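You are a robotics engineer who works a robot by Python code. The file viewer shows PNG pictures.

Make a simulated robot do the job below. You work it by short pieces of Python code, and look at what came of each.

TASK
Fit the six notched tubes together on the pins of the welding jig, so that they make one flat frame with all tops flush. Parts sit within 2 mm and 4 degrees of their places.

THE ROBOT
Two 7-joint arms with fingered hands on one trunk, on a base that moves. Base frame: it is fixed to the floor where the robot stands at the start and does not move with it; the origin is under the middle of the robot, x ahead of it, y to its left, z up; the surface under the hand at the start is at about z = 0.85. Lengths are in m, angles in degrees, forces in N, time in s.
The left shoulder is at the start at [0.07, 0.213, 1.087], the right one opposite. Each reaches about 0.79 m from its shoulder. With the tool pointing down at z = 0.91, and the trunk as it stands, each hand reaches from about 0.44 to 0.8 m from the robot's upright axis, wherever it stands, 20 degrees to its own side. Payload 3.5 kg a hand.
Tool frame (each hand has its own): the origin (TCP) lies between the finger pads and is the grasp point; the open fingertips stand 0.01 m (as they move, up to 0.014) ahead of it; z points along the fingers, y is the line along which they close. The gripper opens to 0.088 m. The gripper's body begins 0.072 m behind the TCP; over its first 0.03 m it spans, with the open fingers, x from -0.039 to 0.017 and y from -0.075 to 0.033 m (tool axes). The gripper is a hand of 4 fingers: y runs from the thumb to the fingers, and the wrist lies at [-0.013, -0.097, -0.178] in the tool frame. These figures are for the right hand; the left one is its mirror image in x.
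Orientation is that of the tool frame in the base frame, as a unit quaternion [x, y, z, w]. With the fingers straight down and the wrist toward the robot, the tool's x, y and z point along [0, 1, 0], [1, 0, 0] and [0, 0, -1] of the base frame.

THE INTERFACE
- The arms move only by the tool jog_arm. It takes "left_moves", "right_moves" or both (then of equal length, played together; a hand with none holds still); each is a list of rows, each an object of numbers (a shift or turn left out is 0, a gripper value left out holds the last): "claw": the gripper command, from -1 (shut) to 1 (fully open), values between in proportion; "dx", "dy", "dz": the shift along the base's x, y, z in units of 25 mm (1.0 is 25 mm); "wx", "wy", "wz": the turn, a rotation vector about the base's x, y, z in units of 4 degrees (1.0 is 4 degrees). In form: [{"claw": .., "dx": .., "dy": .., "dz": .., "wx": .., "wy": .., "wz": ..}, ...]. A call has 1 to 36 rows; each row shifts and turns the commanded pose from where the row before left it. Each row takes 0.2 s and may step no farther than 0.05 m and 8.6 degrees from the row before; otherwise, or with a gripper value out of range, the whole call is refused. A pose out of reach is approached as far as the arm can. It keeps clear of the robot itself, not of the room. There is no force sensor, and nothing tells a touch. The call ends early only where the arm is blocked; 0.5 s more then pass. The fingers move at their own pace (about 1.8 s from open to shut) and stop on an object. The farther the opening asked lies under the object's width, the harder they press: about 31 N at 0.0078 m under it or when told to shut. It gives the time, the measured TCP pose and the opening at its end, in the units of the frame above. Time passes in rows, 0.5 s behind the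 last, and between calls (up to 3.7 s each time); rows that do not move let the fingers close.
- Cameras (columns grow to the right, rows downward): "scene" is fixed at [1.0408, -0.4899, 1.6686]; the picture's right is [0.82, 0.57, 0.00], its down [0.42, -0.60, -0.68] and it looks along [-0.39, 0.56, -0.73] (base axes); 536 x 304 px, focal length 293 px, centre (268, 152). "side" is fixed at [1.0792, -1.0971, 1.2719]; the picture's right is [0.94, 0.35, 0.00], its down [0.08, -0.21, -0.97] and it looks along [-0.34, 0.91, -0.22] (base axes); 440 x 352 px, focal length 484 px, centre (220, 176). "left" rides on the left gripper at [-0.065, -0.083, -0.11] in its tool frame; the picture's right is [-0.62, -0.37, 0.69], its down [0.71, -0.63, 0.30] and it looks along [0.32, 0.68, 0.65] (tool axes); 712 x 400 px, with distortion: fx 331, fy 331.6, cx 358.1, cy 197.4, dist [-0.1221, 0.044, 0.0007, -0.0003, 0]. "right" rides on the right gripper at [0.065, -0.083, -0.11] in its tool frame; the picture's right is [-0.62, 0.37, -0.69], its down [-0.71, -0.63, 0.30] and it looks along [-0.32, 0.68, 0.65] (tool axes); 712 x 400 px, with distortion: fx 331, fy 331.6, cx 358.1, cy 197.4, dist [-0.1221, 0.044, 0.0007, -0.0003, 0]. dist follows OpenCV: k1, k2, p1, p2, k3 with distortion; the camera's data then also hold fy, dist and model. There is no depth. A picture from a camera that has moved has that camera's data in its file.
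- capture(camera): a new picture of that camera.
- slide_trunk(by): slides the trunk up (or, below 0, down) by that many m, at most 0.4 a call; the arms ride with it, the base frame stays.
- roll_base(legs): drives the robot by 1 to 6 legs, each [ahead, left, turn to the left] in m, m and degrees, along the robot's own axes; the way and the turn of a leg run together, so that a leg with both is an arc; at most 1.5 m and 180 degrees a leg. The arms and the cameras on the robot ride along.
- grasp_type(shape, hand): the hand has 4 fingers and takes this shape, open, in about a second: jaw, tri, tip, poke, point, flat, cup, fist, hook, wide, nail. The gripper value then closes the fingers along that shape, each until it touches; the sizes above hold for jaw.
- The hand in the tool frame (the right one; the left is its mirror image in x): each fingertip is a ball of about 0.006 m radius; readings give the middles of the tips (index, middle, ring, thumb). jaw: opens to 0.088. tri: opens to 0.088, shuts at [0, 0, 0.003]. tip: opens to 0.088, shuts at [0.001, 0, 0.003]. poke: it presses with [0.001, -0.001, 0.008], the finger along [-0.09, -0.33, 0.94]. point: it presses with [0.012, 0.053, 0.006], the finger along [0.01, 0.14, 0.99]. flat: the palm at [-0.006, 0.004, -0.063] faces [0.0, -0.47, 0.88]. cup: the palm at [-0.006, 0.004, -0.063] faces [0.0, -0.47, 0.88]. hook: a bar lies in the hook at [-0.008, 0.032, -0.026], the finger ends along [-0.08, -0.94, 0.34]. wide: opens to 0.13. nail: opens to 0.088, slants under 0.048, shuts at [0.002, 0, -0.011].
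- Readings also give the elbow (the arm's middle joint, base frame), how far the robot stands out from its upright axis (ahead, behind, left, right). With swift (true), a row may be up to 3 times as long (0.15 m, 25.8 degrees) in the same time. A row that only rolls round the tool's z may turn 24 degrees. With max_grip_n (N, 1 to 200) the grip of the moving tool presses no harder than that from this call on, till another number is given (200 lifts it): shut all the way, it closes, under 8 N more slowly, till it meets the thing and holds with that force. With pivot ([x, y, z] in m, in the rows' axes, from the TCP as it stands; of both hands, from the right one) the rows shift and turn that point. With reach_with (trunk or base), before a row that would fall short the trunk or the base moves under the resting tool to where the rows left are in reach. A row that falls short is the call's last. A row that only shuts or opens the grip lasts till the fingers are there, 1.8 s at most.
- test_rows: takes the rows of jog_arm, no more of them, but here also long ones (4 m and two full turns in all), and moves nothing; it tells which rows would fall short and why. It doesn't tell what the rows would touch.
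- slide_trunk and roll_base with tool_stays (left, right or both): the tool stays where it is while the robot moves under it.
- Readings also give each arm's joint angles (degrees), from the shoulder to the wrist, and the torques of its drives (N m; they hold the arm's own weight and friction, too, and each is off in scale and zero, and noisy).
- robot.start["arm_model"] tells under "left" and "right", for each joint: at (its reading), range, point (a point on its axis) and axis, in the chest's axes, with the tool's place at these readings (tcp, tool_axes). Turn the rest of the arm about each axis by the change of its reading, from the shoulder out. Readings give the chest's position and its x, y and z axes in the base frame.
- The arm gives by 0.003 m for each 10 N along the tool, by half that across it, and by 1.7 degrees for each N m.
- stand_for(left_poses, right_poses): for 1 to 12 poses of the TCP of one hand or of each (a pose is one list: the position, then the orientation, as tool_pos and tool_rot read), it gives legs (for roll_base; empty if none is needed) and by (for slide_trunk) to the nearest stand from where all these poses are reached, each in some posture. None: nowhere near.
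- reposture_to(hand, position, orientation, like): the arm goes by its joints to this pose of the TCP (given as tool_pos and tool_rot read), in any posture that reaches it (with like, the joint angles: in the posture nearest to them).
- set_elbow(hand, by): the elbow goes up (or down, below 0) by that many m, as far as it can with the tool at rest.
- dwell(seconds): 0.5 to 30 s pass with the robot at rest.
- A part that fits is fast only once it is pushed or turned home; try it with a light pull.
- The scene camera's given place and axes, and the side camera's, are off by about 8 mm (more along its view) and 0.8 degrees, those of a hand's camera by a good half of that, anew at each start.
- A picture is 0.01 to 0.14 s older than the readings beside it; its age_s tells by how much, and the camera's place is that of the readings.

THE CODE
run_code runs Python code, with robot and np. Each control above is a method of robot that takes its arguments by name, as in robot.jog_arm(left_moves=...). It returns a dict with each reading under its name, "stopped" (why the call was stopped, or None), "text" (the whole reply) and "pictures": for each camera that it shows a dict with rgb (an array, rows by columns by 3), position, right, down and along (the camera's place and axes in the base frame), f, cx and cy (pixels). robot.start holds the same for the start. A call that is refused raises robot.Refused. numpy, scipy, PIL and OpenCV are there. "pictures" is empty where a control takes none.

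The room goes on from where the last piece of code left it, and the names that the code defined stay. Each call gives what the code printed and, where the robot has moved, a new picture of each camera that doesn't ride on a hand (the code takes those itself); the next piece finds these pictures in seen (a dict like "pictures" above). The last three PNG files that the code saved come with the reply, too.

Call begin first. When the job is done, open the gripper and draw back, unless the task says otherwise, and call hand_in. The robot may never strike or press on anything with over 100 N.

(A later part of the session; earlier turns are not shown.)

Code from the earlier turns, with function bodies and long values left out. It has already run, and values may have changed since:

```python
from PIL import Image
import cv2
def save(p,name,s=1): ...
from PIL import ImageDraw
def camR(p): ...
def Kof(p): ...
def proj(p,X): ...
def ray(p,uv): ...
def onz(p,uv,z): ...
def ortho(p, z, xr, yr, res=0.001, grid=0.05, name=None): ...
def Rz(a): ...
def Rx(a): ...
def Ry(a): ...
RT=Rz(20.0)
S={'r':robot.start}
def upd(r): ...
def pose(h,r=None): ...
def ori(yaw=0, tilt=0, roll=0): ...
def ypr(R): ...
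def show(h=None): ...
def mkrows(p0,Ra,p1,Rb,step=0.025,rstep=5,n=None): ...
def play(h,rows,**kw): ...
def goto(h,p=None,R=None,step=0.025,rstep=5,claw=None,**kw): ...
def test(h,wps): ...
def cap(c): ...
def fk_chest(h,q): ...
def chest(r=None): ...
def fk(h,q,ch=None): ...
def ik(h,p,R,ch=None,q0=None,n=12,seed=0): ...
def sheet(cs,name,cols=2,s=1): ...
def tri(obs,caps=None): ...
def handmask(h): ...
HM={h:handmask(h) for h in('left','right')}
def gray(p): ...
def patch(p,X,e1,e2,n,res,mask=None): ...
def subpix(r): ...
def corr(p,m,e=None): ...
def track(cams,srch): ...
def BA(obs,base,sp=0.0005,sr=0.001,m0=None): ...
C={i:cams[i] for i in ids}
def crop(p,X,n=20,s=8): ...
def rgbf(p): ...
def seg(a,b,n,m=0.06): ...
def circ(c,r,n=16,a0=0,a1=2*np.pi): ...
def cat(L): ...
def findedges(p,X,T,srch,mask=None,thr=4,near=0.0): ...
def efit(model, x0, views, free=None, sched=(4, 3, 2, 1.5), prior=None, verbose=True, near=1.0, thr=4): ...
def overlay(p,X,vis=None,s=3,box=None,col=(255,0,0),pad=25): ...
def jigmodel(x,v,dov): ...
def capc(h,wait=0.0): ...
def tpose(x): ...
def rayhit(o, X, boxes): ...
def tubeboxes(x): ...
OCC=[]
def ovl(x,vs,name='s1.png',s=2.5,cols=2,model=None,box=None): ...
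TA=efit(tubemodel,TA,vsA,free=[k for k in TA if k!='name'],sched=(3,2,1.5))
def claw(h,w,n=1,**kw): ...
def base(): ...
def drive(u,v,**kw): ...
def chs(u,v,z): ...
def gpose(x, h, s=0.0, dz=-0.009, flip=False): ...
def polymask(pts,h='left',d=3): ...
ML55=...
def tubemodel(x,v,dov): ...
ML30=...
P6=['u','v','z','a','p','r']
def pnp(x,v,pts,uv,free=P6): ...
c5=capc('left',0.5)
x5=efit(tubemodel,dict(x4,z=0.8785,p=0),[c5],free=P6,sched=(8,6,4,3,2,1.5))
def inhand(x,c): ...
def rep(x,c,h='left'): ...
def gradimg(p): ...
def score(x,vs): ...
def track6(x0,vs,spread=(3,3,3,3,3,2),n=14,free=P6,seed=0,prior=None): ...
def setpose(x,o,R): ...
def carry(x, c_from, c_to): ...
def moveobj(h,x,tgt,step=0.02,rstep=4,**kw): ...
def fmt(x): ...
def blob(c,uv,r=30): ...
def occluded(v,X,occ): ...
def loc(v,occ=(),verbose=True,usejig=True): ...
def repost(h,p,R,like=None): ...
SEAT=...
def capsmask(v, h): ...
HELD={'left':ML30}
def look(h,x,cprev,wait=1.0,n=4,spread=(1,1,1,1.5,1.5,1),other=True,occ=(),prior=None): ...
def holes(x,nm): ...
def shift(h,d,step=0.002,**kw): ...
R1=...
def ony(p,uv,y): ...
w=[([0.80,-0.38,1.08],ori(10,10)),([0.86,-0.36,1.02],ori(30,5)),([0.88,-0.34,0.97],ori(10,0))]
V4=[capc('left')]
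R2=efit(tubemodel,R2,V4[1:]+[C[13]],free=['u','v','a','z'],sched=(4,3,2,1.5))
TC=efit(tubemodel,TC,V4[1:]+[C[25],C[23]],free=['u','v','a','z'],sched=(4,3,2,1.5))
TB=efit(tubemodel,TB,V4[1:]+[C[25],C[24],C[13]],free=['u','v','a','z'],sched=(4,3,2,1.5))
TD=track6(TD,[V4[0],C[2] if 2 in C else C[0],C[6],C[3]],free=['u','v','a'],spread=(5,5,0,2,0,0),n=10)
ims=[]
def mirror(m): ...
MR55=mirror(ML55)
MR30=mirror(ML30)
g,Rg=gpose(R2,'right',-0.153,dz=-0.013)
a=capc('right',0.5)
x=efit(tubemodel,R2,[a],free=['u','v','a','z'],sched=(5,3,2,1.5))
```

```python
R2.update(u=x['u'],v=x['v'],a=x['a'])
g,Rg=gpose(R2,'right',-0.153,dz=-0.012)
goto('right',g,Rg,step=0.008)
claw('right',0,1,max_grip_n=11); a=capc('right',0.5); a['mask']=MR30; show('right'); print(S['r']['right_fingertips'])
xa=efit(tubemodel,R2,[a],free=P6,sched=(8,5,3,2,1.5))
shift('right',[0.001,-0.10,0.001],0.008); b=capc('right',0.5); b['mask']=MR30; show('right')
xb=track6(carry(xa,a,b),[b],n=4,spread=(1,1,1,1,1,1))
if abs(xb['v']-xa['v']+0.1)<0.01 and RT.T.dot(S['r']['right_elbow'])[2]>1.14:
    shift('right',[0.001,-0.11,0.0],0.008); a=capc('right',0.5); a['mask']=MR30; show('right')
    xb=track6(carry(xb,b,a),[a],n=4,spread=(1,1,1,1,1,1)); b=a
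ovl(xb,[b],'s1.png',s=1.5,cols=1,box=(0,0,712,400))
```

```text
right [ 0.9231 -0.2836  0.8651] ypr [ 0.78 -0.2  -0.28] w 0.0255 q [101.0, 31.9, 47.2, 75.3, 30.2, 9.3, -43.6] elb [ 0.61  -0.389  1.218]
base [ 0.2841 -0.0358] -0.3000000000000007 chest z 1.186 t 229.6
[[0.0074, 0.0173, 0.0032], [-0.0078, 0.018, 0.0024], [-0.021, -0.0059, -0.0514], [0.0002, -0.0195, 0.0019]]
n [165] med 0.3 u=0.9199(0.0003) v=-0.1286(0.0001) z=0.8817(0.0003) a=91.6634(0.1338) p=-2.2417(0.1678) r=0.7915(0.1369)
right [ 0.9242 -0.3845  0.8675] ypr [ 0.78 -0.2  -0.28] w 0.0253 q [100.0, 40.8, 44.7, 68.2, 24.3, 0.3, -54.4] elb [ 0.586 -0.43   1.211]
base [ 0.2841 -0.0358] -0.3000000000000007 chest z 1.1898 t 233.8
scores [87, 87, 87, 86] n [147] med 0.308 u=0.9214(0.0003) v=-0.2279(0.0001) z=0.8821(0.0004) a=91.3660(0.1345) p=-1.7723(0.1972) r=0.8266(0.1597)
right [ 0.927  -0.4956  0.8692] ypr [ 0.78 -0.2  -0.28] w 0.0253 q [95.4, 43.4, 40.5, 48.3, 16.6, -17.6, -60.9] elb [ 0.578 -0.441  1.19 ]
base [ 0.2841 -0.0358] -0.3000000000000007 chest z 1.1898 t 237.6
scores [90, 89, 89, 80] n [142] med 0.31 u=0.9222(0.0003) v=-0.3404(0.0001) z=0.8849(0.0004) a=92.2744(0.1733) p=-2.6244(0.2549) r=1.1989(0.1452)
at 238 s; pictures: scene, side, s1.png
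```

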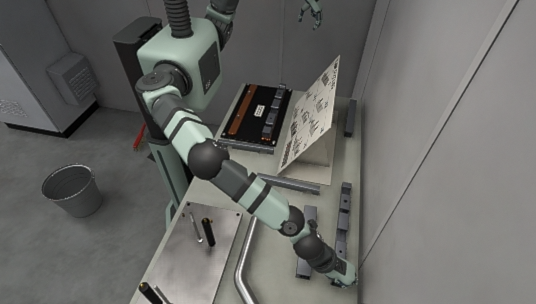

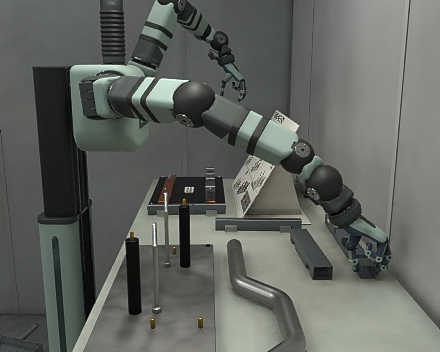

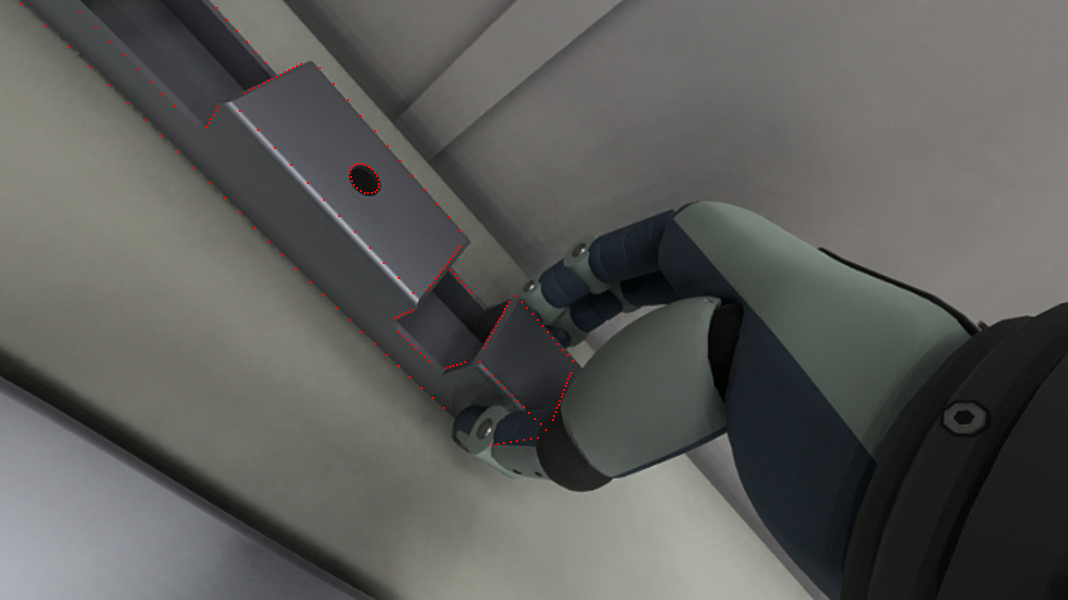

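```python
shift('right',[0,0,-0.002]); claw('right',0.055,1); shift('right',[0,0,0.045],0.01)
V5=[]
for p,R in [([0.90,-0.45,0.97],ori(0,10)),([0.91,-0.38,0.96],ori(0,10)),([0.922,-0.345,0.915],ori(0.5,0))]:
    goto('right',p,R,step=0.015); a=capc('right',0.5); a['mask']=MR55; V5.append(a)
show('right')
x=track6(dict(R2,v=-0.341,u=0.923),V5,free=['u','v','a','z'],spread=(2,2,0.5,1,0,0),n=4)
ovl(x,V5,'s1.png',s=1.6,cols=1,box=(0,0,712,400))
```

```text
right [ 0.92   -0.3446  0.9136] ypr [0.27 0.22 0.12] w 0.0544 q [108.6, 38.3, 42.8, 76.1, 29.8, 2.1, -47.2] elb [ 0.586 -0.421  1.252]
base [ 0.2841 -0.0358] -0.3000000000000007 chest z 1.1916 t 248.8
scores [400, 399, 398, 398] n [258, 274, 228] med 0.527 u=0.9241(0.0000) v=-0.3406(0.0000) a=89.6859(0.0184) z=0.8781(0.0001)
at 249 s; pictures: scene, side, s1.png
```

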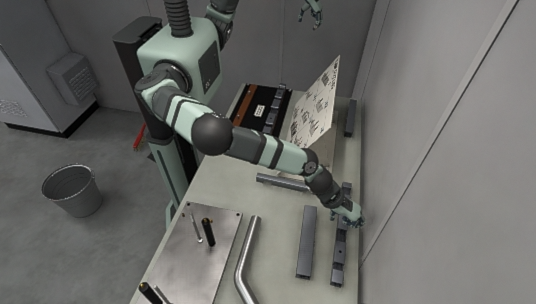

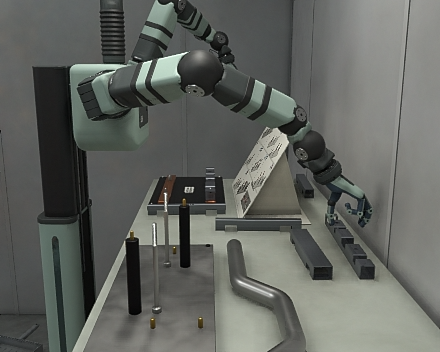

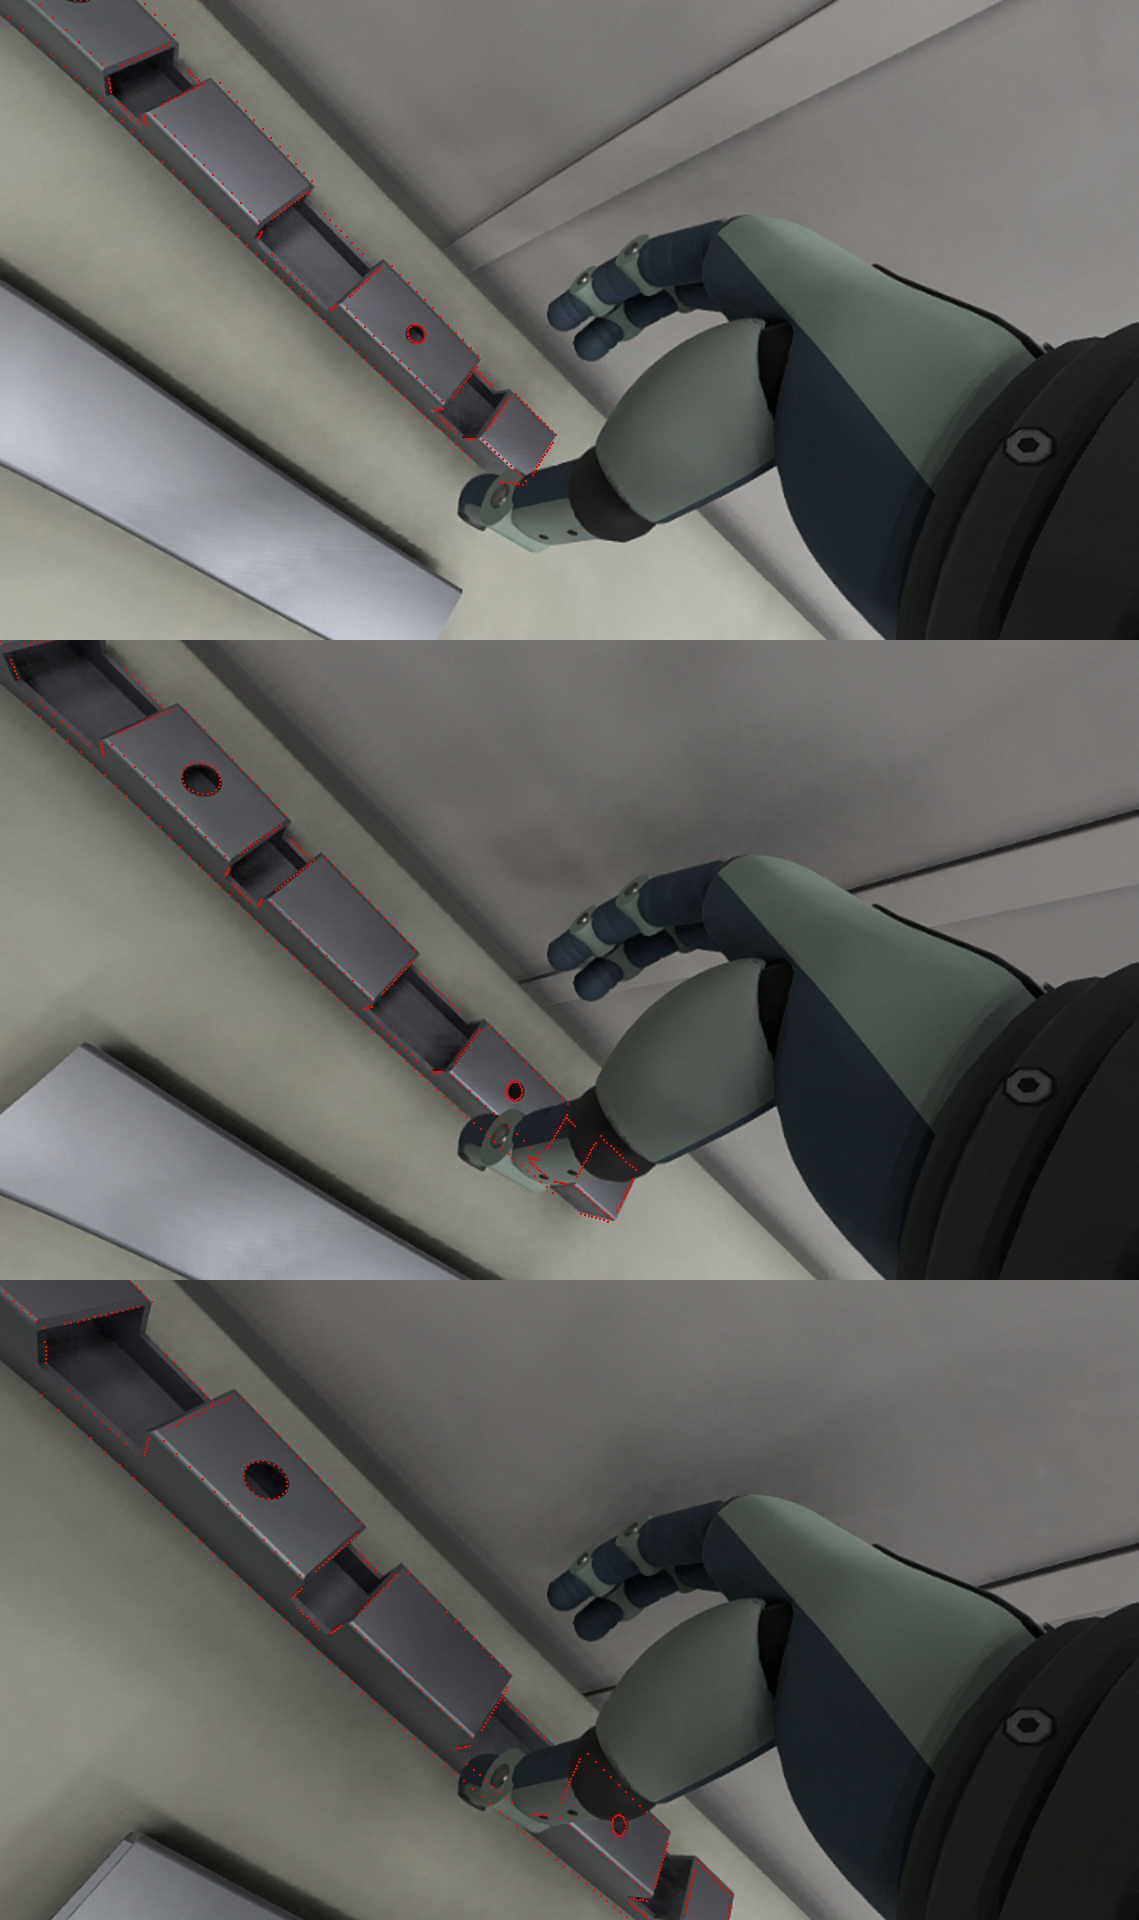

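```python
R2=efit(tubemodel,x,V5[-1:],free=['u','v','a','z'],sched=(3,2,1.5)); R2['z']=0.8785
g,Rg=gpose(R2,'right',-0.002,dz=-0.0125)
goto('right',g+[0,0,0.02],Rg,step=0.01); goto('right',g,Rg,step=0.007)
claw('right',0,1,max_grip_n=12); a=capc('right',1.0); a['mask']=MR30; show('right')
xa=track6(R2,[a],n=4,spread=(1,1,0.5,1,0.5,0.5)); rep(xa,a,'right')
shift('right',[0,0,0.02],0.003); b=capc('right',1.0); b['mask']=MR30
xb=track6(carry(xa,a,b),[b],n=10,spread=(1,1,2,2,2,1)); rep(xb,b,'right')
ovl(xb,[b],'s1.png',s=2,cols=1,box=(0,0,712,400))
```

```text
n [278] med 0.188 u=0.9248(0.0000) v=-0.3407(0.0000) a=90.0183(0.0171) z=0.8781(0.0001)
right [ 0.9248 -0.3431  0.8658] ypr [-0.21 -0.29 -0.22] w 0.0253 q [101.5, 36.7, 43.0, 72.2, 25.2, 4.7, -47.6] elb [ 0.595 -0.414  1.218]
base [ 0.2841 -0.0358] -0.3000000000000007 chest z 1.1891 t 254.1
scores [136, 135, 132, 132] n [192] med 0.193 u=0.9245(0.0001) v=-0.3378(0.0000) z=0.8789(0.0001) a=89.8220(0.0389) p=0.3637(0.0376) r=0.7584(0.1159)
   inhand [  5.2388  -0.2651 -13.1615] 0.03085502157151948 w 0.0253 [[0.0067, 0.0173, 0.0036], [-0.0076, 0.0176, 0.0026], [-0.0206, -0.0046, -0.0552], [-0.0002, -0.0205, 0.0028]]
scores [146, 144, 142, 141, 140, 140] n [188] med 0.138 u=0.9235(0.0001) v=-0.3363(0.0000) z=0.8985(0.0001) a=89.7688(0.0371) p=0.0092(0.0375) r=0.2955(0.1011)
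   inhand [  7.8078  -1.3713 -13.0634] -0.022337353800472803 w 0.0246 [[0.0077, 0.0169, 0.0034], [-0.0072, 0.0169, 0.0028], [-0.0203, -0.0041, -0.055], [0.0017, -0.02, 0.003]]
at 257 s; pictures: scene, side, s1.png
```

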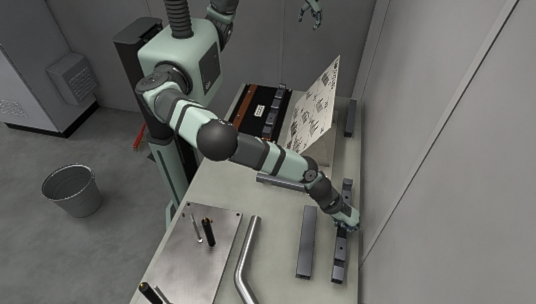

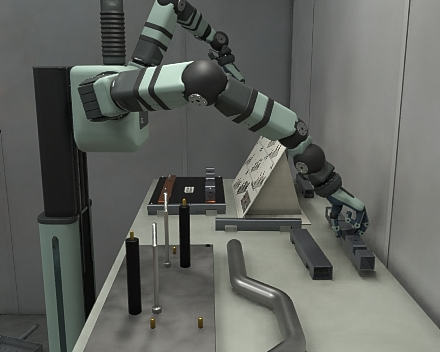

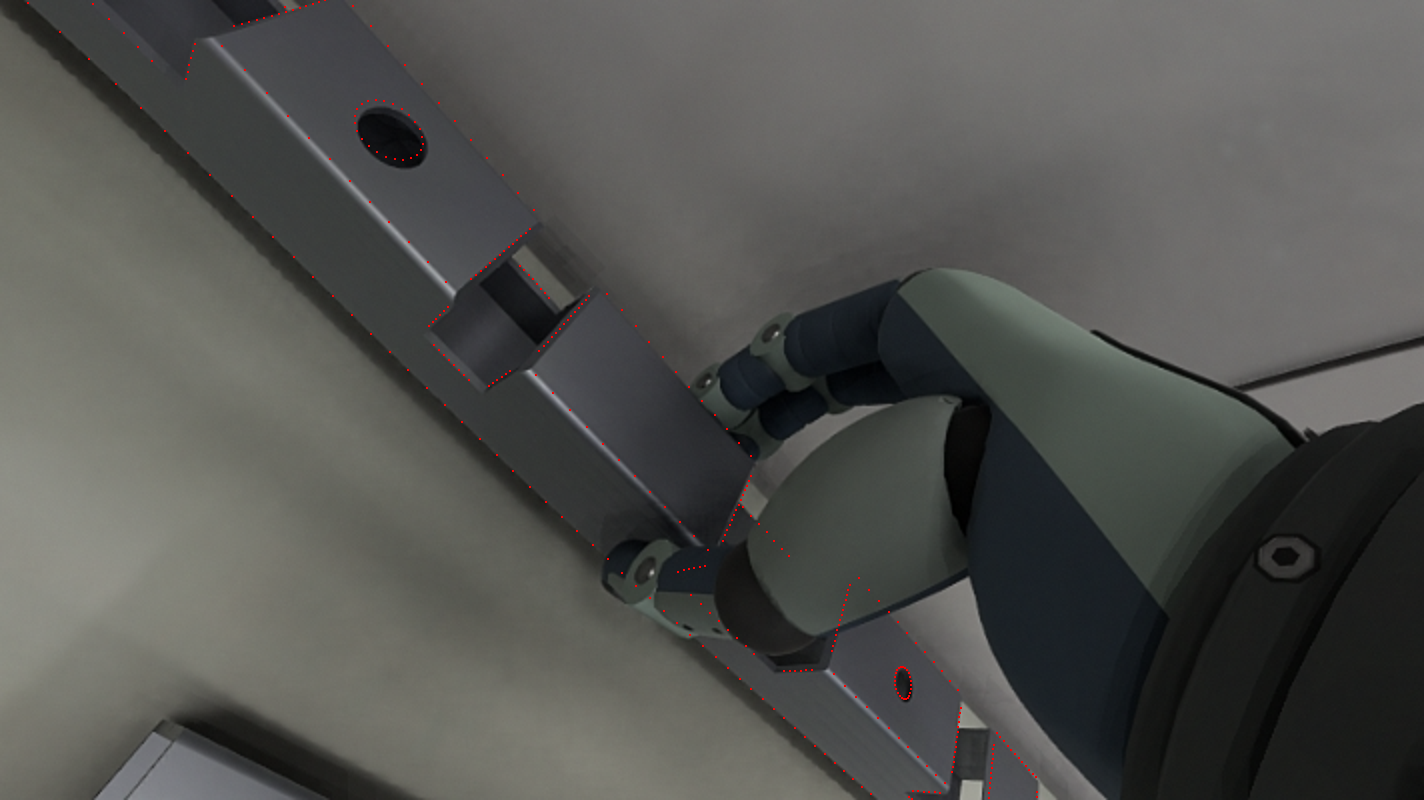

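```python
def rect(v,x,plane,xr,res=0.00012):
    o,R=tpose(x); xs=np.arange(xr[0],xr[1],res)
    if plane=='top':
        ys=np.arange(x['W']/2+0.004,-x['W']/2-0.004,-res); X,Y=np.meshgrid(xs,ys); G=np.stack([X,Y,0*X],-1)
    else:
        s=np.sign((R.T@(v['position']-o))[1]); zs=np.arange(0.004,-0.034,-res); X,Z=np.meshgrid(xs,zs); G=np.stack([X,0*X+s*x['W']/2,Z],-1)
    uv=proj(v,G@R.T+o).astype(np.float32); im=cv2.remap(v['rgb'].astype(np.uint8),uv[...,0],uv[...,1],cv2.INTER_CUBIC)
    im=np.clip((im.astype(float)-im.min())*255/(np.percentile(im,99.5)-im.min()),0,255).astype(np.uint8)
    I=Image.fromarray(im); d=ImageDraw.Draw(I,'RGBA')
    for t in np.arange(np.ceil(xr[0]*1000),xr[1]*1000):
        c=(t/1000-xr[0])/res; d.line([(c,0),(c,I.height if t%10==0 else (12 if t%5==0 else 6))],fill=(255,255,0,90 if t%10==0 else 255))
        if t%10==0: d.text((c+2,14),'%d'%t,fill=(255,255,0,255))
    return I
def holemodel(x,v,dov):
    X,T,vis=tubemodel(x,v,dov); o,R=tpose(x)
    along=np.abs(T@R[:,0])>0.9999; along[-48:]=True
    idx=np.r_[np.arange(len(X)),np.tile(np.arange(len(X)-48,len(X)),3)]
    return X[idx],T[idx],(vis&along)[idx] if dov else None
xh=efit(holemodel,dict(xb,v=xb['v']-0.0015),[b],free=P6,sched=(5,3,2,1.5))
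xh2=efit(holemodel,R2,V5[-1:],free=P6,sched=(3,2,1.5))
xh3=efit(holemodel,x5,[c5],free=P6,sched=(3,2,1.5))
sheet([rect(b,xh,'top',(-0.02,0.16)),rect(b,xh,'side',(-0.02,0.16)),rect(V5[-1],xh2,'top',(-0.02,0.16)),rect(c5,xh3,'top',(-0.16,0.02)),rect(c5,xh3,'side',(-0.16,0.02))],'s1.png',cols=1)
```

```text
n [258] med 0.15 u=0.9229(0.0001) v=-0.3380(0.0001) z=0.8985(0.0001) a=90.0778(0.0525) p=-0.4165(0.0664) r=-1.6962(0.1155)
n [256] med 0.146 u=0.9240(0.0001) v=-0.3410(0.0001) z=0.8790(0.0003) a=90.1327(0.0804) p=-0.2343(0.1493) r=-1.1111(0.1066)
n [297] med 0.103 u=0.6025(0.0000) v=-0.2823(0.0001) z=0.8784(0.0001) a=4.9122(0.0494) p=-0.1342(0.0620) r=-0.6433(0.1121)
at 257 s; pictures: s1.png
```

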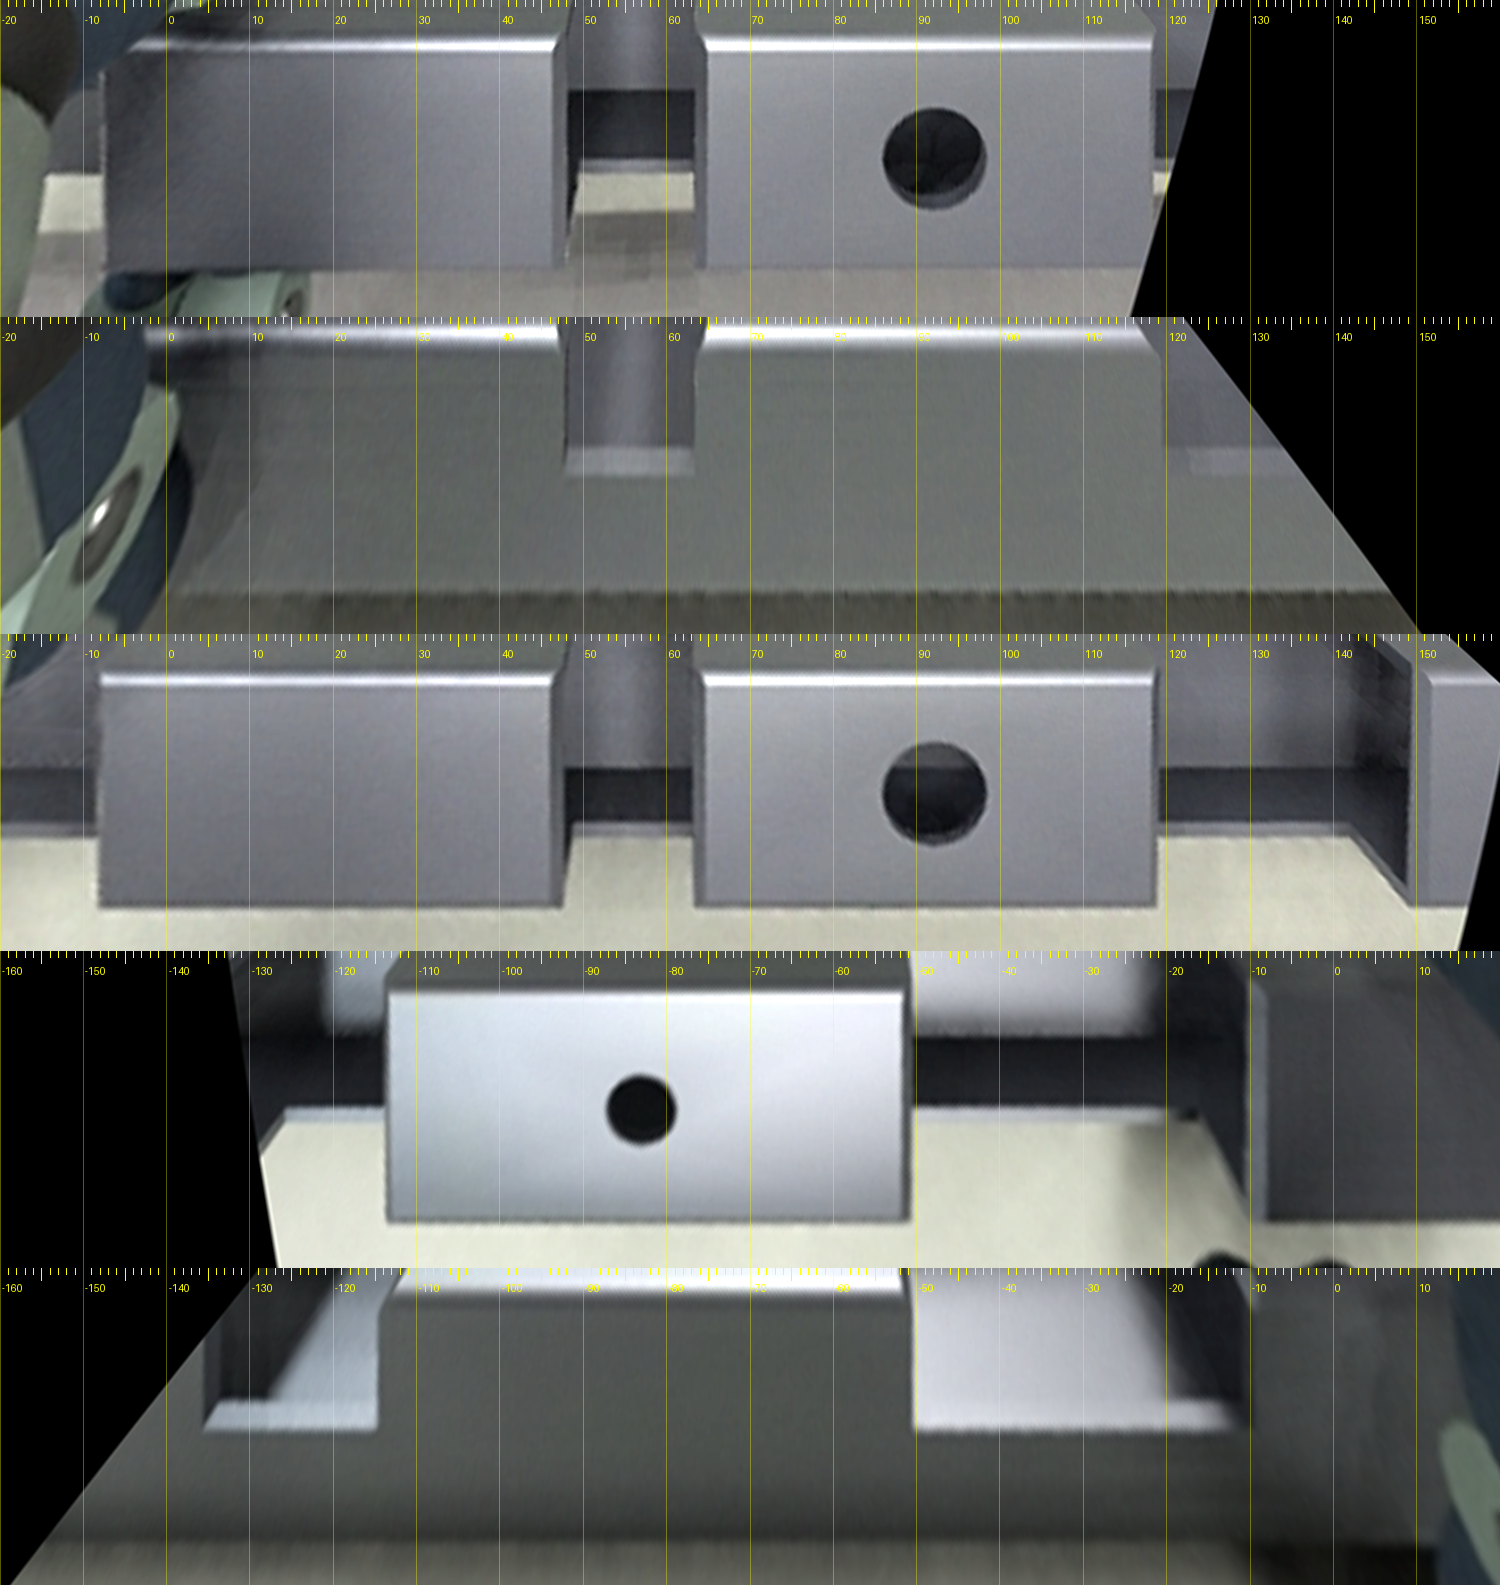

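```python
def tubemodel(x,v,dov):
    o,R=tpose(x); i=v['id']
    if 'du%d'%i in x: o=o+np.array([x['du%d'%i],x['dv%d'%i],x['dz%d'%i]])
    L=x['L']/2; w=x['W']/2; H=x['H']; nd=x['nd']; B,xs=tubeboxes(x); E=[]; K=[]; rail='hb' in x; ch=x.get('ch',0.001); cn=x.get('cn',0.0015)
    cp=R.T@(v['position']-o)
    zn,zf,zb=(0,-H,-nd) if rail else (-H,0,-H+nd)
    def add(e,k=True): E.append(e); K.append(np.full(len(e[0]),k))
    tops=[(xs[k],xs[k+1]) for k in range(0,len(xs),2)] if rail else [(-L,L)]
    bots=[(-L,L)] if rail else [(xs[k],xs[k+1]) for k in range(0,len(xs),2)]
    def nn(a,b): return 12 if rail and b-a<0.2 else (60 if b-a>0.2 else (30 if b-a>0.08 else 8))
    for s in(-1,1):
        dy=s*cp[1]-w
        for a,b in tops:
            add(seg((a,s*(w-ch),0),(b,s*(w-ch),0),nn(a,b),0.06))
        for a,b in bots:
            y,z=(s*w,-H+ch) if cp[2]+H>dy else (s*(w-ch),-H)
            add(seg((a,y,z),(b,y,z),nn(a,b),0.06),dy>0.015)
        for k in range(1,len(xs)-1,2):
            add(seg((xs[k],s*w,zb),(xs[k+1],s*w,zb),8,0.2),rail or dy>0.015)
            for e,sg in ((k,1),(k+1,-1)): add(seg((xs[e],s*w,zb),(xs[e],s*w,zn),8,0.2),dy>0.015 and sg*(cp[0]-xs[e])<0.01)
        for e in(-L,L): add(seg((e,s*w,0),(e,s*w,-H),10,0.15),dy>0.015 and np.sign(e)*(cp[0]-e)<0.0)
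    for a,b in tops:
        for e in (a+cn*(a>-L),b-cn*(b<L)): add(seg((e,-w,0),(e,w,0),12 if rail else 20,0.18))
    if rail:
        add(circ((x['hb'],0,0),x['rb'],48)); add(circ((x['hs'],0,0),x['rs'],48))
    X,T=cat(E); Xw=X@R.T+o; vis=None
    if dov:
        sh=ch*0.55
        B2=[((lo[0],lo[1]+sh,lo[2]+sh*(lo[2]==-H)),(hi[0],hi[1]-sh,hi[2]-sh*(hi[2]==0))) for lo,hi in B]
        vis=~rayhit(cp,X,B2)&np.concatenate(K)
        for y in v.get('occ',OCC):
            if y.get('name')==x.get('name'): continue
            o2,R2=tpose(y); vis&=~rayhit(R2.T@(v['position']-o2),(Xw-o2)@R2,y['boxes'] if 'boxes' in y else tubeboxes(y)[0])
    return Xw,T@R.T,vis
RS=dict(L=0.34,c0=-0.1251,w0=0.0207,c1=-0.0301,w1=0.0407,c2=0.0553,w2=0.0157,c3=0.1349,w3=0.0307,rb=0.0062,rs=0.0042,cn=0.0015,ch=0.001,nd=0.0152)
R1.update(RS); R2.update(RS); xh.update(RS)
for t_ in (TA,TB,TC,TD): t_.update(cn=0.0015,w0=0.0307,w1=0.0307,nd=0.0152)
xb=efit(tubemodel,xh,[b],free=P6,sched=(3,2,1.5,1.2)); rep(xb,b,'right')
y=moveobj('right',xb,dict(z=0.95,p=0,r=0,v=-0.39,u=0.915),step=0.008)
y=moveobj('right',y,dict(u=0.78,v=-0.39),step=0.012); show('right')
a=capc('right',0.8); a['mask']=MR30
xa=track6(carry(xb,b,a),[a],n=5,spread=(1,1,1,2,2,1)); rep(xa,a,'right')
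ovl(xa,[a],'s1.png',s=1.6,cols=1,box=(0,0,712,400))
```

```text
n [253] med 0.15 u=0.9231(0.0001) v=-0.3379(0.0000) z=0.8983(0.0001) a=89.9083(0.0296) p=-0.2046(0.0371) r=-1.4977(0.1419)
   inhand [  6.294   -1.847  -12.8237] 0.1170828361407325 w 0.0246 [[0.0077, 0.0169, 0.0034], [-0.0072, 0.0169, 0.0028], [-0.0203, -0.0041, -0.055], [0.0017, -0.02, 0.003]]
right [ 0.7814 -0.3951  0.9384] ypr [-0.21  1.29 -0.35] w 0.0232 q [130.7, 66.3, 34.6, 110.8, 40.7, 14.3, -53.2] elb [ 0.466 -0.514  1.26 ]
base [ 0.2841 -0.0358] -0.3000000000000007 chest z 1.1896 t 262.8
scores [216, 215, 215, 214, 214] n [261] med 0.184 u=0.7807(0.0001) v=-0.3909(0.0000) z=0.9507(0.0001) a=89.8402(0.0341) p=-1.2687(0.0378) r=0.6582(0.1444)
   inhand [  3.9453  -1.1253 -12.1874] 0.053502124775024223 w 0.0232 [[0.006, 0.0183, 0.0046], [-0.0075, 0.0183, 0.0044], [-0.0203, -0.0041, -0.055], [0.0009, -0.0201, 0.003]]
at 264 s; pictures: scene, side, s1.png
```

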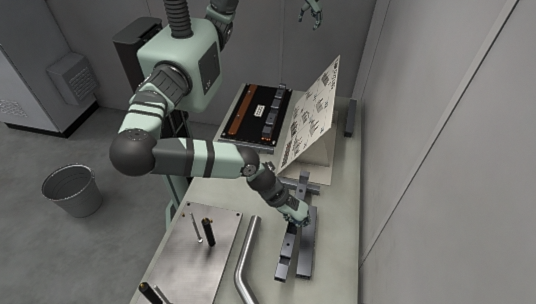

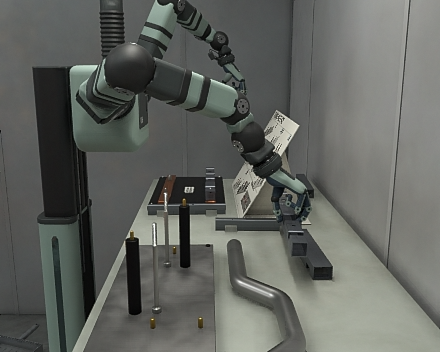

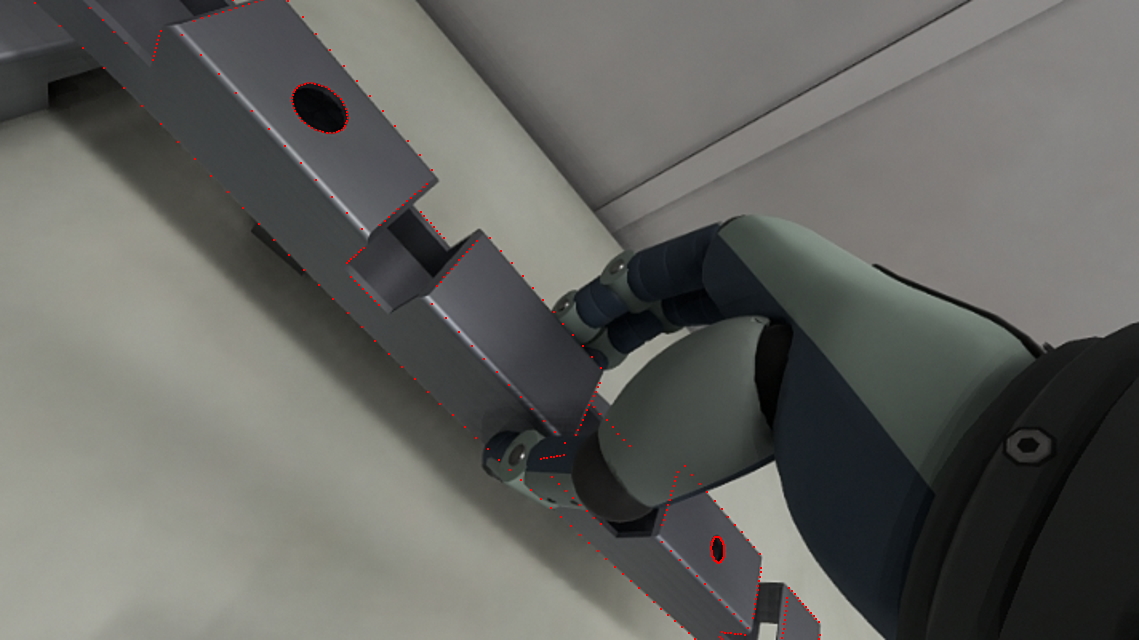

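```python
def hold(h,x,c,wait=0.6,n=4,spread=(1,1,1,1.5,1.5,1)):
    a=capc(h,wait); a['mask']=HELD[h]; y=track6(carry(x,c,a),[a],n=n,spread=spread); rep(y,a,h); return y,a
drive(0.145,-0.036); x,c=hold('right',xa,a)
y=moveobj('right',x,dict(v=-0.20,p=0,r=0,z=0.955),step=0.012); show('right')
drive(0.01,0.09); x,c=hold('right',x,c); show()
tg=dict(SEAT['n'],z=0.95); o,R=tpose(x); y=dict(x,**tg); o2,R2_=tpose(y); D=R2_@R.T; p,Rt=pose('right')
print(test('right',[(o2+D@(p-o),D@Rt),(o2+D@(p-o)-[0,0,0.052],D@Rt)]))
ovl(x,[c],'s1.png',s=1.6,cols=1,box=(0,0,712,400))
```

```text
scores [212, 212, 212, 212] n [256] med 0.151 u=0.6425(0.0001) v=-0.3923(0.0000) z=0.9512(0.0001) a=89.8265(0.0359) p=-1.5416(0.0389) r=0.6917(0.1451)
   inhand [  3.4776  -0.3845 -12.1572] 0.03985058743389144 w 0.0229 [[0.006, 0.0183, 0.0046], [-0.0075, 0.0183, 0.0044], [-0.0203, -0.0041, -0.055], [0.0009, -0.0201, 0.003]]
right [ 0.6416 -0.2048  0.9413] ypr [-0.22  0.88 -1.74] w 0.0229 q [120.9, 31.0, 47.4, 118.5, 51.7, 24.5, -9.8] elb [ 0.448 -0.387  1.306]
base [ 0.1371 -0.0376] 0.0 chest z 1.1895 t 270.5
scores [225, 225, 225, 45] n [264] med 0.13 u=0.5137(0.0000) v=-0.0731(0.0000) z=0.9542(0.0000) a=91.5675(0.0252) p=-0.0610(0.0279) r=0.9999(0.1287)
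   inhand [  2.6189  -1.4848 -11.8089] 1.9475916170109595 w 0.0226 [[0.0081, 0.0182, 0.0039], [-0.0075, 0.0183, 0.0044], [-0.0203, -0.0041, -0.055], [0.0002, -0.0202, 0.0021]]
left [0.3956 0.5277 1.1495] ypr [-10.01  15.34   0.04] w 0.0539 q [160.3, 3.7, -60.5, 105.2, -49.3, -40.0, -28.4] elb [0.2   0.348 1.46 ]
right [ 0.5151 -0.076   0.9425] ypr [-0.38  0.72 -1.77] w 0.0226 q [120.9, 30.9, 47.3, 118.5, 51.7, 24.6, -9.8] elb [ 0.32  -0.257  1.306]
base [0.0139 0.0896] -0.1999999999999993 chest z 1.1897 t 273.2
every row is in reach
right fingertips at the last pose, as now bent (base frame): [[0.395, 0.296, 0.881], [0.401, 0.282, 0.882], [0.384, 0.263, 0.941], [0.362, 0.275, 0.883]]
at 273 s; pictures: scene, side, s1.png
```

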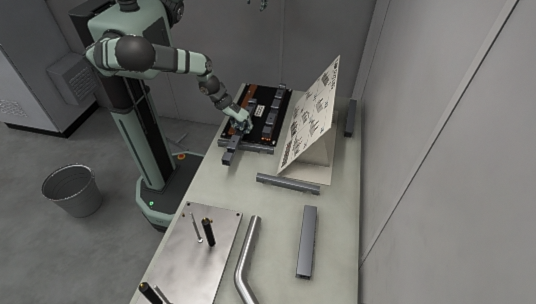

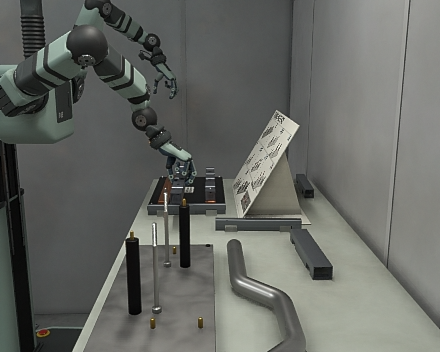

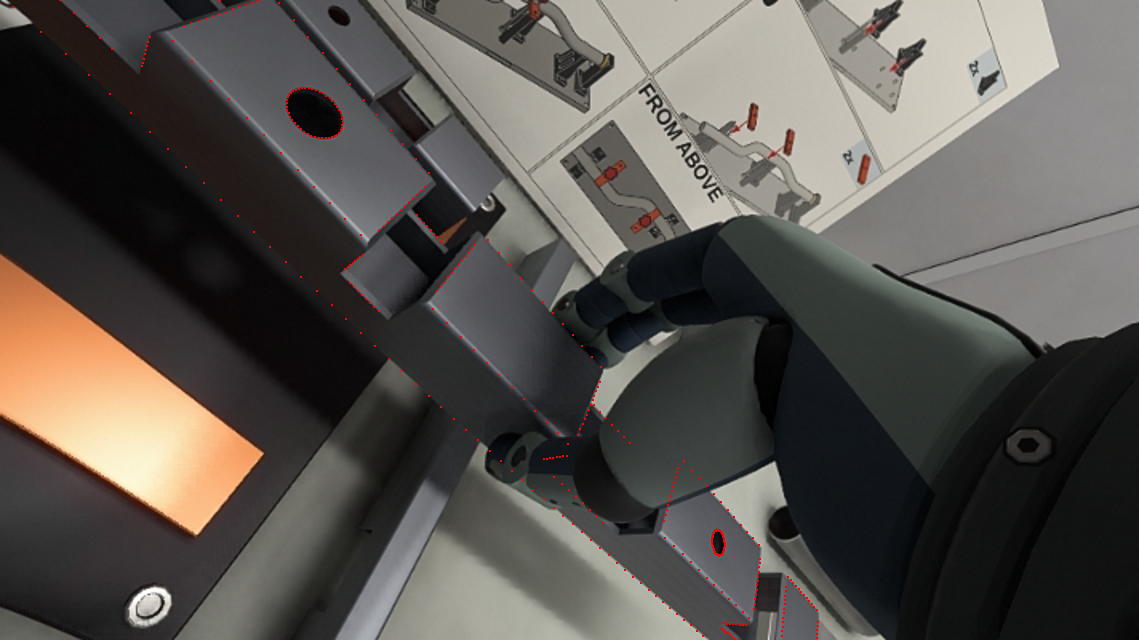

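```python
HM['left']=HM['left']|ML55; HM['right']=HM['right']|MR55
y=moveobj('right',x,dict(SEAT['n'],z=0.95),step=0.012,rstep=1); show('right')
print(test('left',[([0.50,0.41,1.02],ori(-80,5))])[:150])
goto('left',[0.50,0.41,1.02],ori(-80,5))
y=moveobj('right',y,dict(SEAT['n'],z=0.929),step=0.005,rstep=1)
x,vs=look('right',x,c,occ=[R1]); print(fmt(x),holes(x,'n')); show()
ovl(x,vs,'s1.png',s=1.8,cols=1,box=(0,0,712,400))
```

```text
right [0.4549 0.1343 0.9385] ypr [ 0.2  -0.01 -1.81] w 0.0226 q [117.2, -10.4, 62.1, 107.8, 68.9, 16.7, 26.2] elb [ 0.345 -0.047  1.311]
base [0.0139 0.0896] -0.1999999999999993 chest z 1.1897 t 277.6
every row is in reach
left fingertips at the last pose, as now bent (base frame): [[0.34, 0.523, 1.014], [0.353, 0.53, 1.014], [0.347, 0.568, 1.067], 
loc 97 pts 32 edges 37 e [ 1.47 -0.27 -0.01 -2.67 -0.25 -0.5 ] res 0.04
scores [219, 218, 218, 218] n [262] med 0.142 u=0.4534(0.0001) v=0.1381(0.0000) z=0.9293(0.0001) a=90.0584(0.0322) p=-0.4491(0.0319) r=0.0339(0.1577)
loc 98 pts 26 edges 28 e [ 0.74  0.78  1.25 -0.39 -0.47  0.81] res 0.05
n [263, 225] med 0.348 u=0.4537(0.0000) v=0.1382(0.0000) z=0.9290(0.0000) a=89.9252(0.0248) p=-0.2114(0.0277) r=0.0748(0.1358)
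u=0.4537 v=0.1382 z=0.9290 a=89.93 p=-0.21 r=0.07 {'b': array([ 3.65,  1.1 , 28.45]), 's': array([-2.37,  1.05, 27.81])}
left [0.5004 0.4102 1.0195] ypr [-79.96   5.01  -0.08] w 0.0539 q [132.7, 15.8, -34.2, 83.5, -67.1, -41.6, -65.6] elb [0.309 0.397 1.362]
right [0.4546 0.1346 0.9173] ypr [ 0.2  -0.01 -1.81] w 0.0226 q [114.7, -11.8, 59.7, 106.7, 67.7, 19.1, 26.7] elb [ 0.349 -0.038  1.295]
base [0.014  0.0895] -0.1999999999999993 chest z 1.1905 t 283.4
at 283 s; pictures: scene, side, s1.png
```

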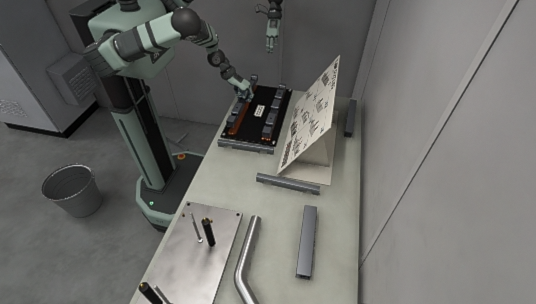

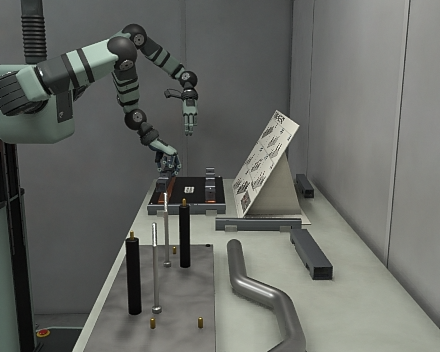

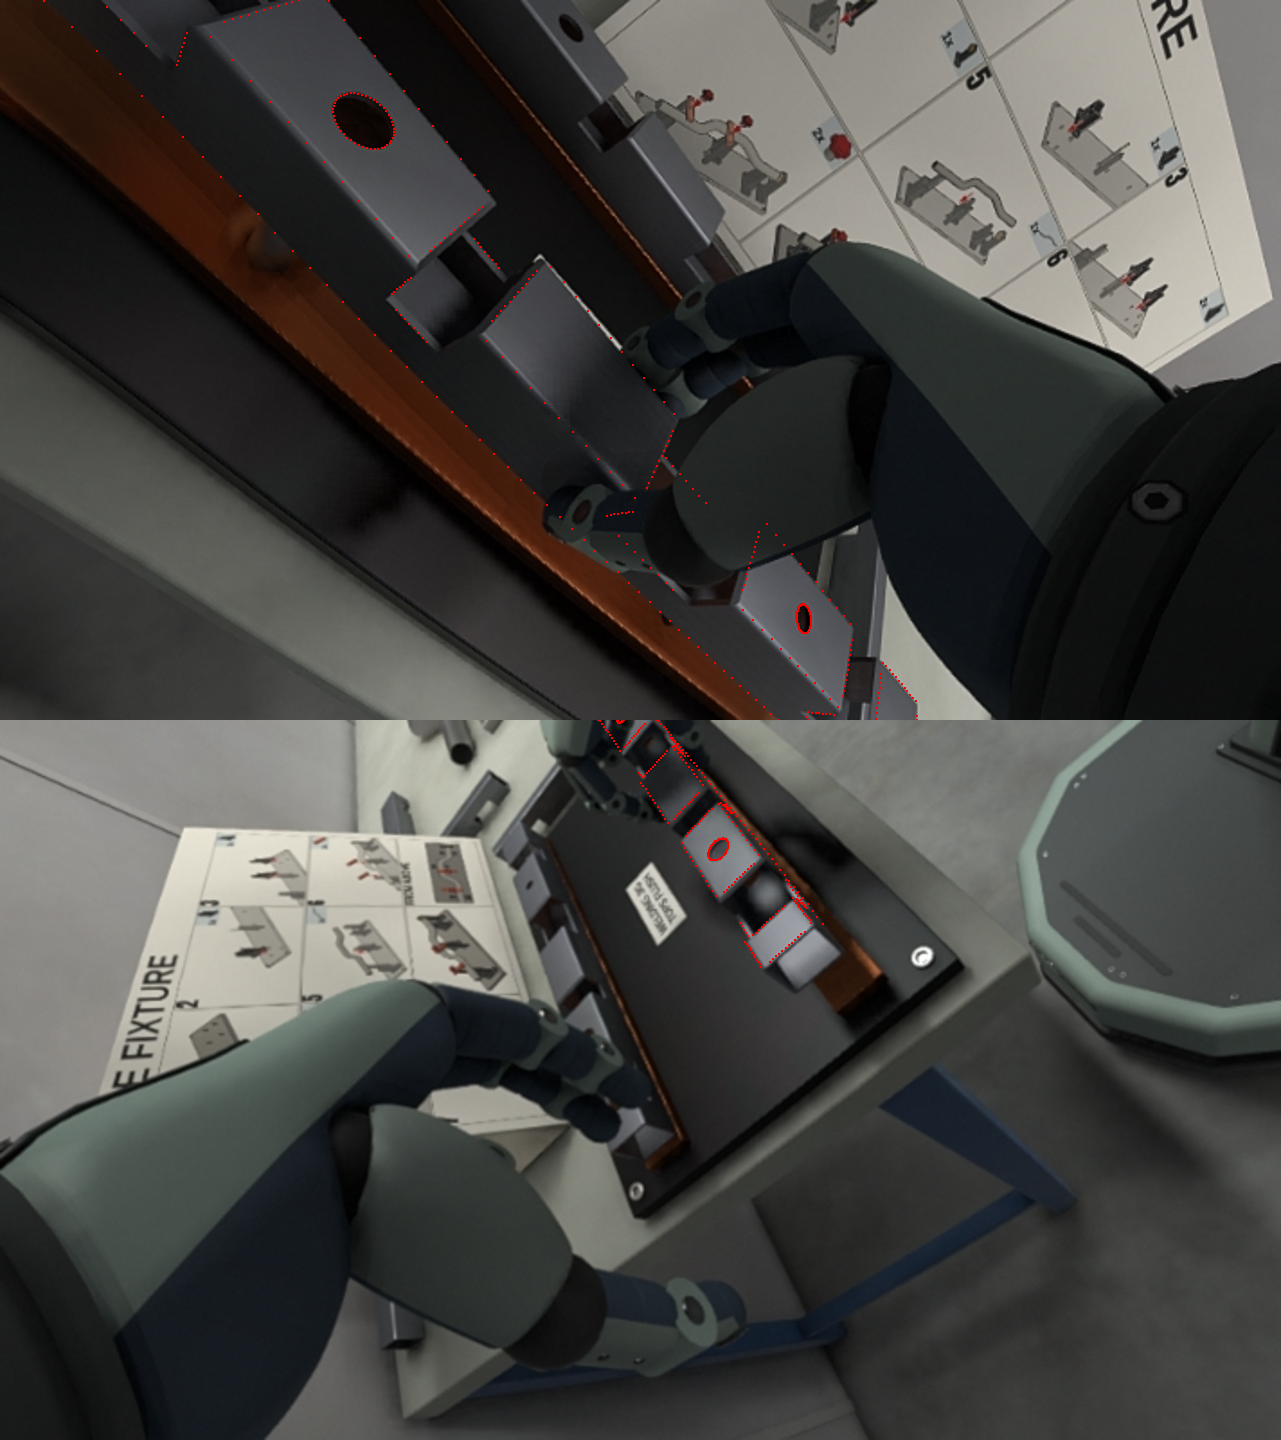

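```python
ok=False
for k,zz in enumerate((0.923,0.9205,0.9205,0.9205)):
    y=moveobj('right',x,dict(SEAT['n'],z=zz),step=0.004,rstep=0.7)
    x,vs=look('right',x,vs[0],wait=0.5,n=3,spread=(0.5,0.5,0.5,1,0.7,0.5),occ=[R1]); hh=holes(x,'n'); print(fmt(x),hh)
    if k>0 and max(np.linalg.norm(v[:2]) for v in hh.values())<0.8: ok=True; break
if ok:
    y=moveobj('right',x,dict(SEAT['n'],z=0.9115),step=0.0015,rstep=1.0)
    x,vs=look('right',x,vs[0],wait=0.5,n=4,spread=(0.5,0.5,1.5,0.7,1,0.5),occ=[R1]); print(fmt(x),holes(x,'n')); rep(x,vs[0],'right')
ovl(x,vs,'s1.png',s=1.5,cols=1,box=(0,0,712,400))
```

```text
loc 99 pts 29 edges 35 e [ 0.66 -0.67  0.22 -1.13 -0.13 -0.34] res 0.03
scores [219, 219, 218] n [266] med 0.173 u=0.4532(0.0001) v=0.1366(0.0000) z=0.9233(0.0001) a=91.7263(0.0325) p=-0.3173(0.0328) r=-0.4172(0.1695)
loc 100 pts 26 edges 11 e [ 0.66  0.85  1.29 -0.29 -0.38  1.  ] res 0.06
n [266, 179] med 0.275 u=0.4534(0.0000) v=0.1367(0.0000) z=0.9230(0.0000) a=91.6244(0.0265) p=-0.1367(0.0268) r=-0.3193(0.1263)
u=0.4534 v=0.1367 z=0.9230 a=91.62 p=-0.14 r=-0.32 {'b': array([ 0.83, -0.45, 22.38]), 's': array([ 0.01, -0.44, 21.96])}
loc 101 pts 29 edges 32 e [ 0.17  0.2  -0.31  1.25  1.51  0.54] res 0.04
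scores [205, 204, 204] n [258] med 0.15 u=0.4531(0.0001) v=0.1378(0.0000) z=0.9199(0.0001) a=92.1858(0.0370) p=-0.3214(0.0351) r=-0.1677(0.1471)
loc 102 pts 26 edges 9 e [ 0.67  0.84  1.4  -0.29 -0.3   0.86] res 0.06
n [261, 179] med 0.273 u=0.4532(0.0001) v=0.1379(0.0000) z=0.9198(0.0000) a=92.1466(0.0293) p=-0.2048(0.0273) r=-0.1134(0.1449)
u=0.4532 v=0.1379 z=0.9198 a=92.15 p=-0.20 r=-0.11 {'b': array([-0.29,  0.74, 19.22]), 's': array([ 0.49,  0.81, 18.59])}
loc 103 pts 29 edges 31 e [ 0.54 -1.14  0.73  0.34 -0.15  0.09] res 0.04
scores [211, 211, 211] n [266] med 0.149 u=0.4534(0.0001) v=0.1368(0.0000) z=0.9208(0.0001) a=93.6543(0.0305) p=0.0414(0.0326) r=0.7514(0.1481)
loc 104 pts 26 edges 10 e [ 0.67  0.82  1.29 -0.35 -0.45  0.95] res 0.06
n [271, 180] med 0.322 u=0.4536(0.0000) v=0.1370(0.0000) z=0.9206(0.0000) a=93.5831(0.0266) p=0.1884(0.0287) r=0.7067(0.1351)
u=0.4536 v=0.1370 z=0.9206 a=93.58 p=0.19 r=0.71 {'b': array([-2.68, -0.58, 19.45]), 's': array([ 2.49, -0.3 , 20.03])}
loc 105 pts 32 edges 33 e [ 0.21 -1.3   0.8  -0.27 -0.5  -1.67] res 0.03
scores [218, 217, 216] n [264] med 0.15 u=0.4528(0.0001) v=0.1379(0.0000) z=0.9206(0.0001) a=90.9944(0.0331) p=-0.2753(0.0328) r=-0.1492(0.1376)
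loc 106 pts 26 edges 12 e [ 0.66  0.83  1.31 -0.23 -0.29  0.88] res 0.06
n [264, 189] med 0.28 u=0.4530(0.0000) v=0.1380(0.0000) z=0.9204(0.0000) a=90.9159(0.0274) p=-0.1153(0.0283) r=-0.0633(0.1432)
u=0.4530 v=0.1380 z=0.9204 a=90.92 p=-0.12 r=-0.06 {'b': array([ 1.4 ,  0.86, 19.67]), 's': array([-1.58,  0.82, 19.32])}
at 288 s; pictures: scene, side, s1.png
```

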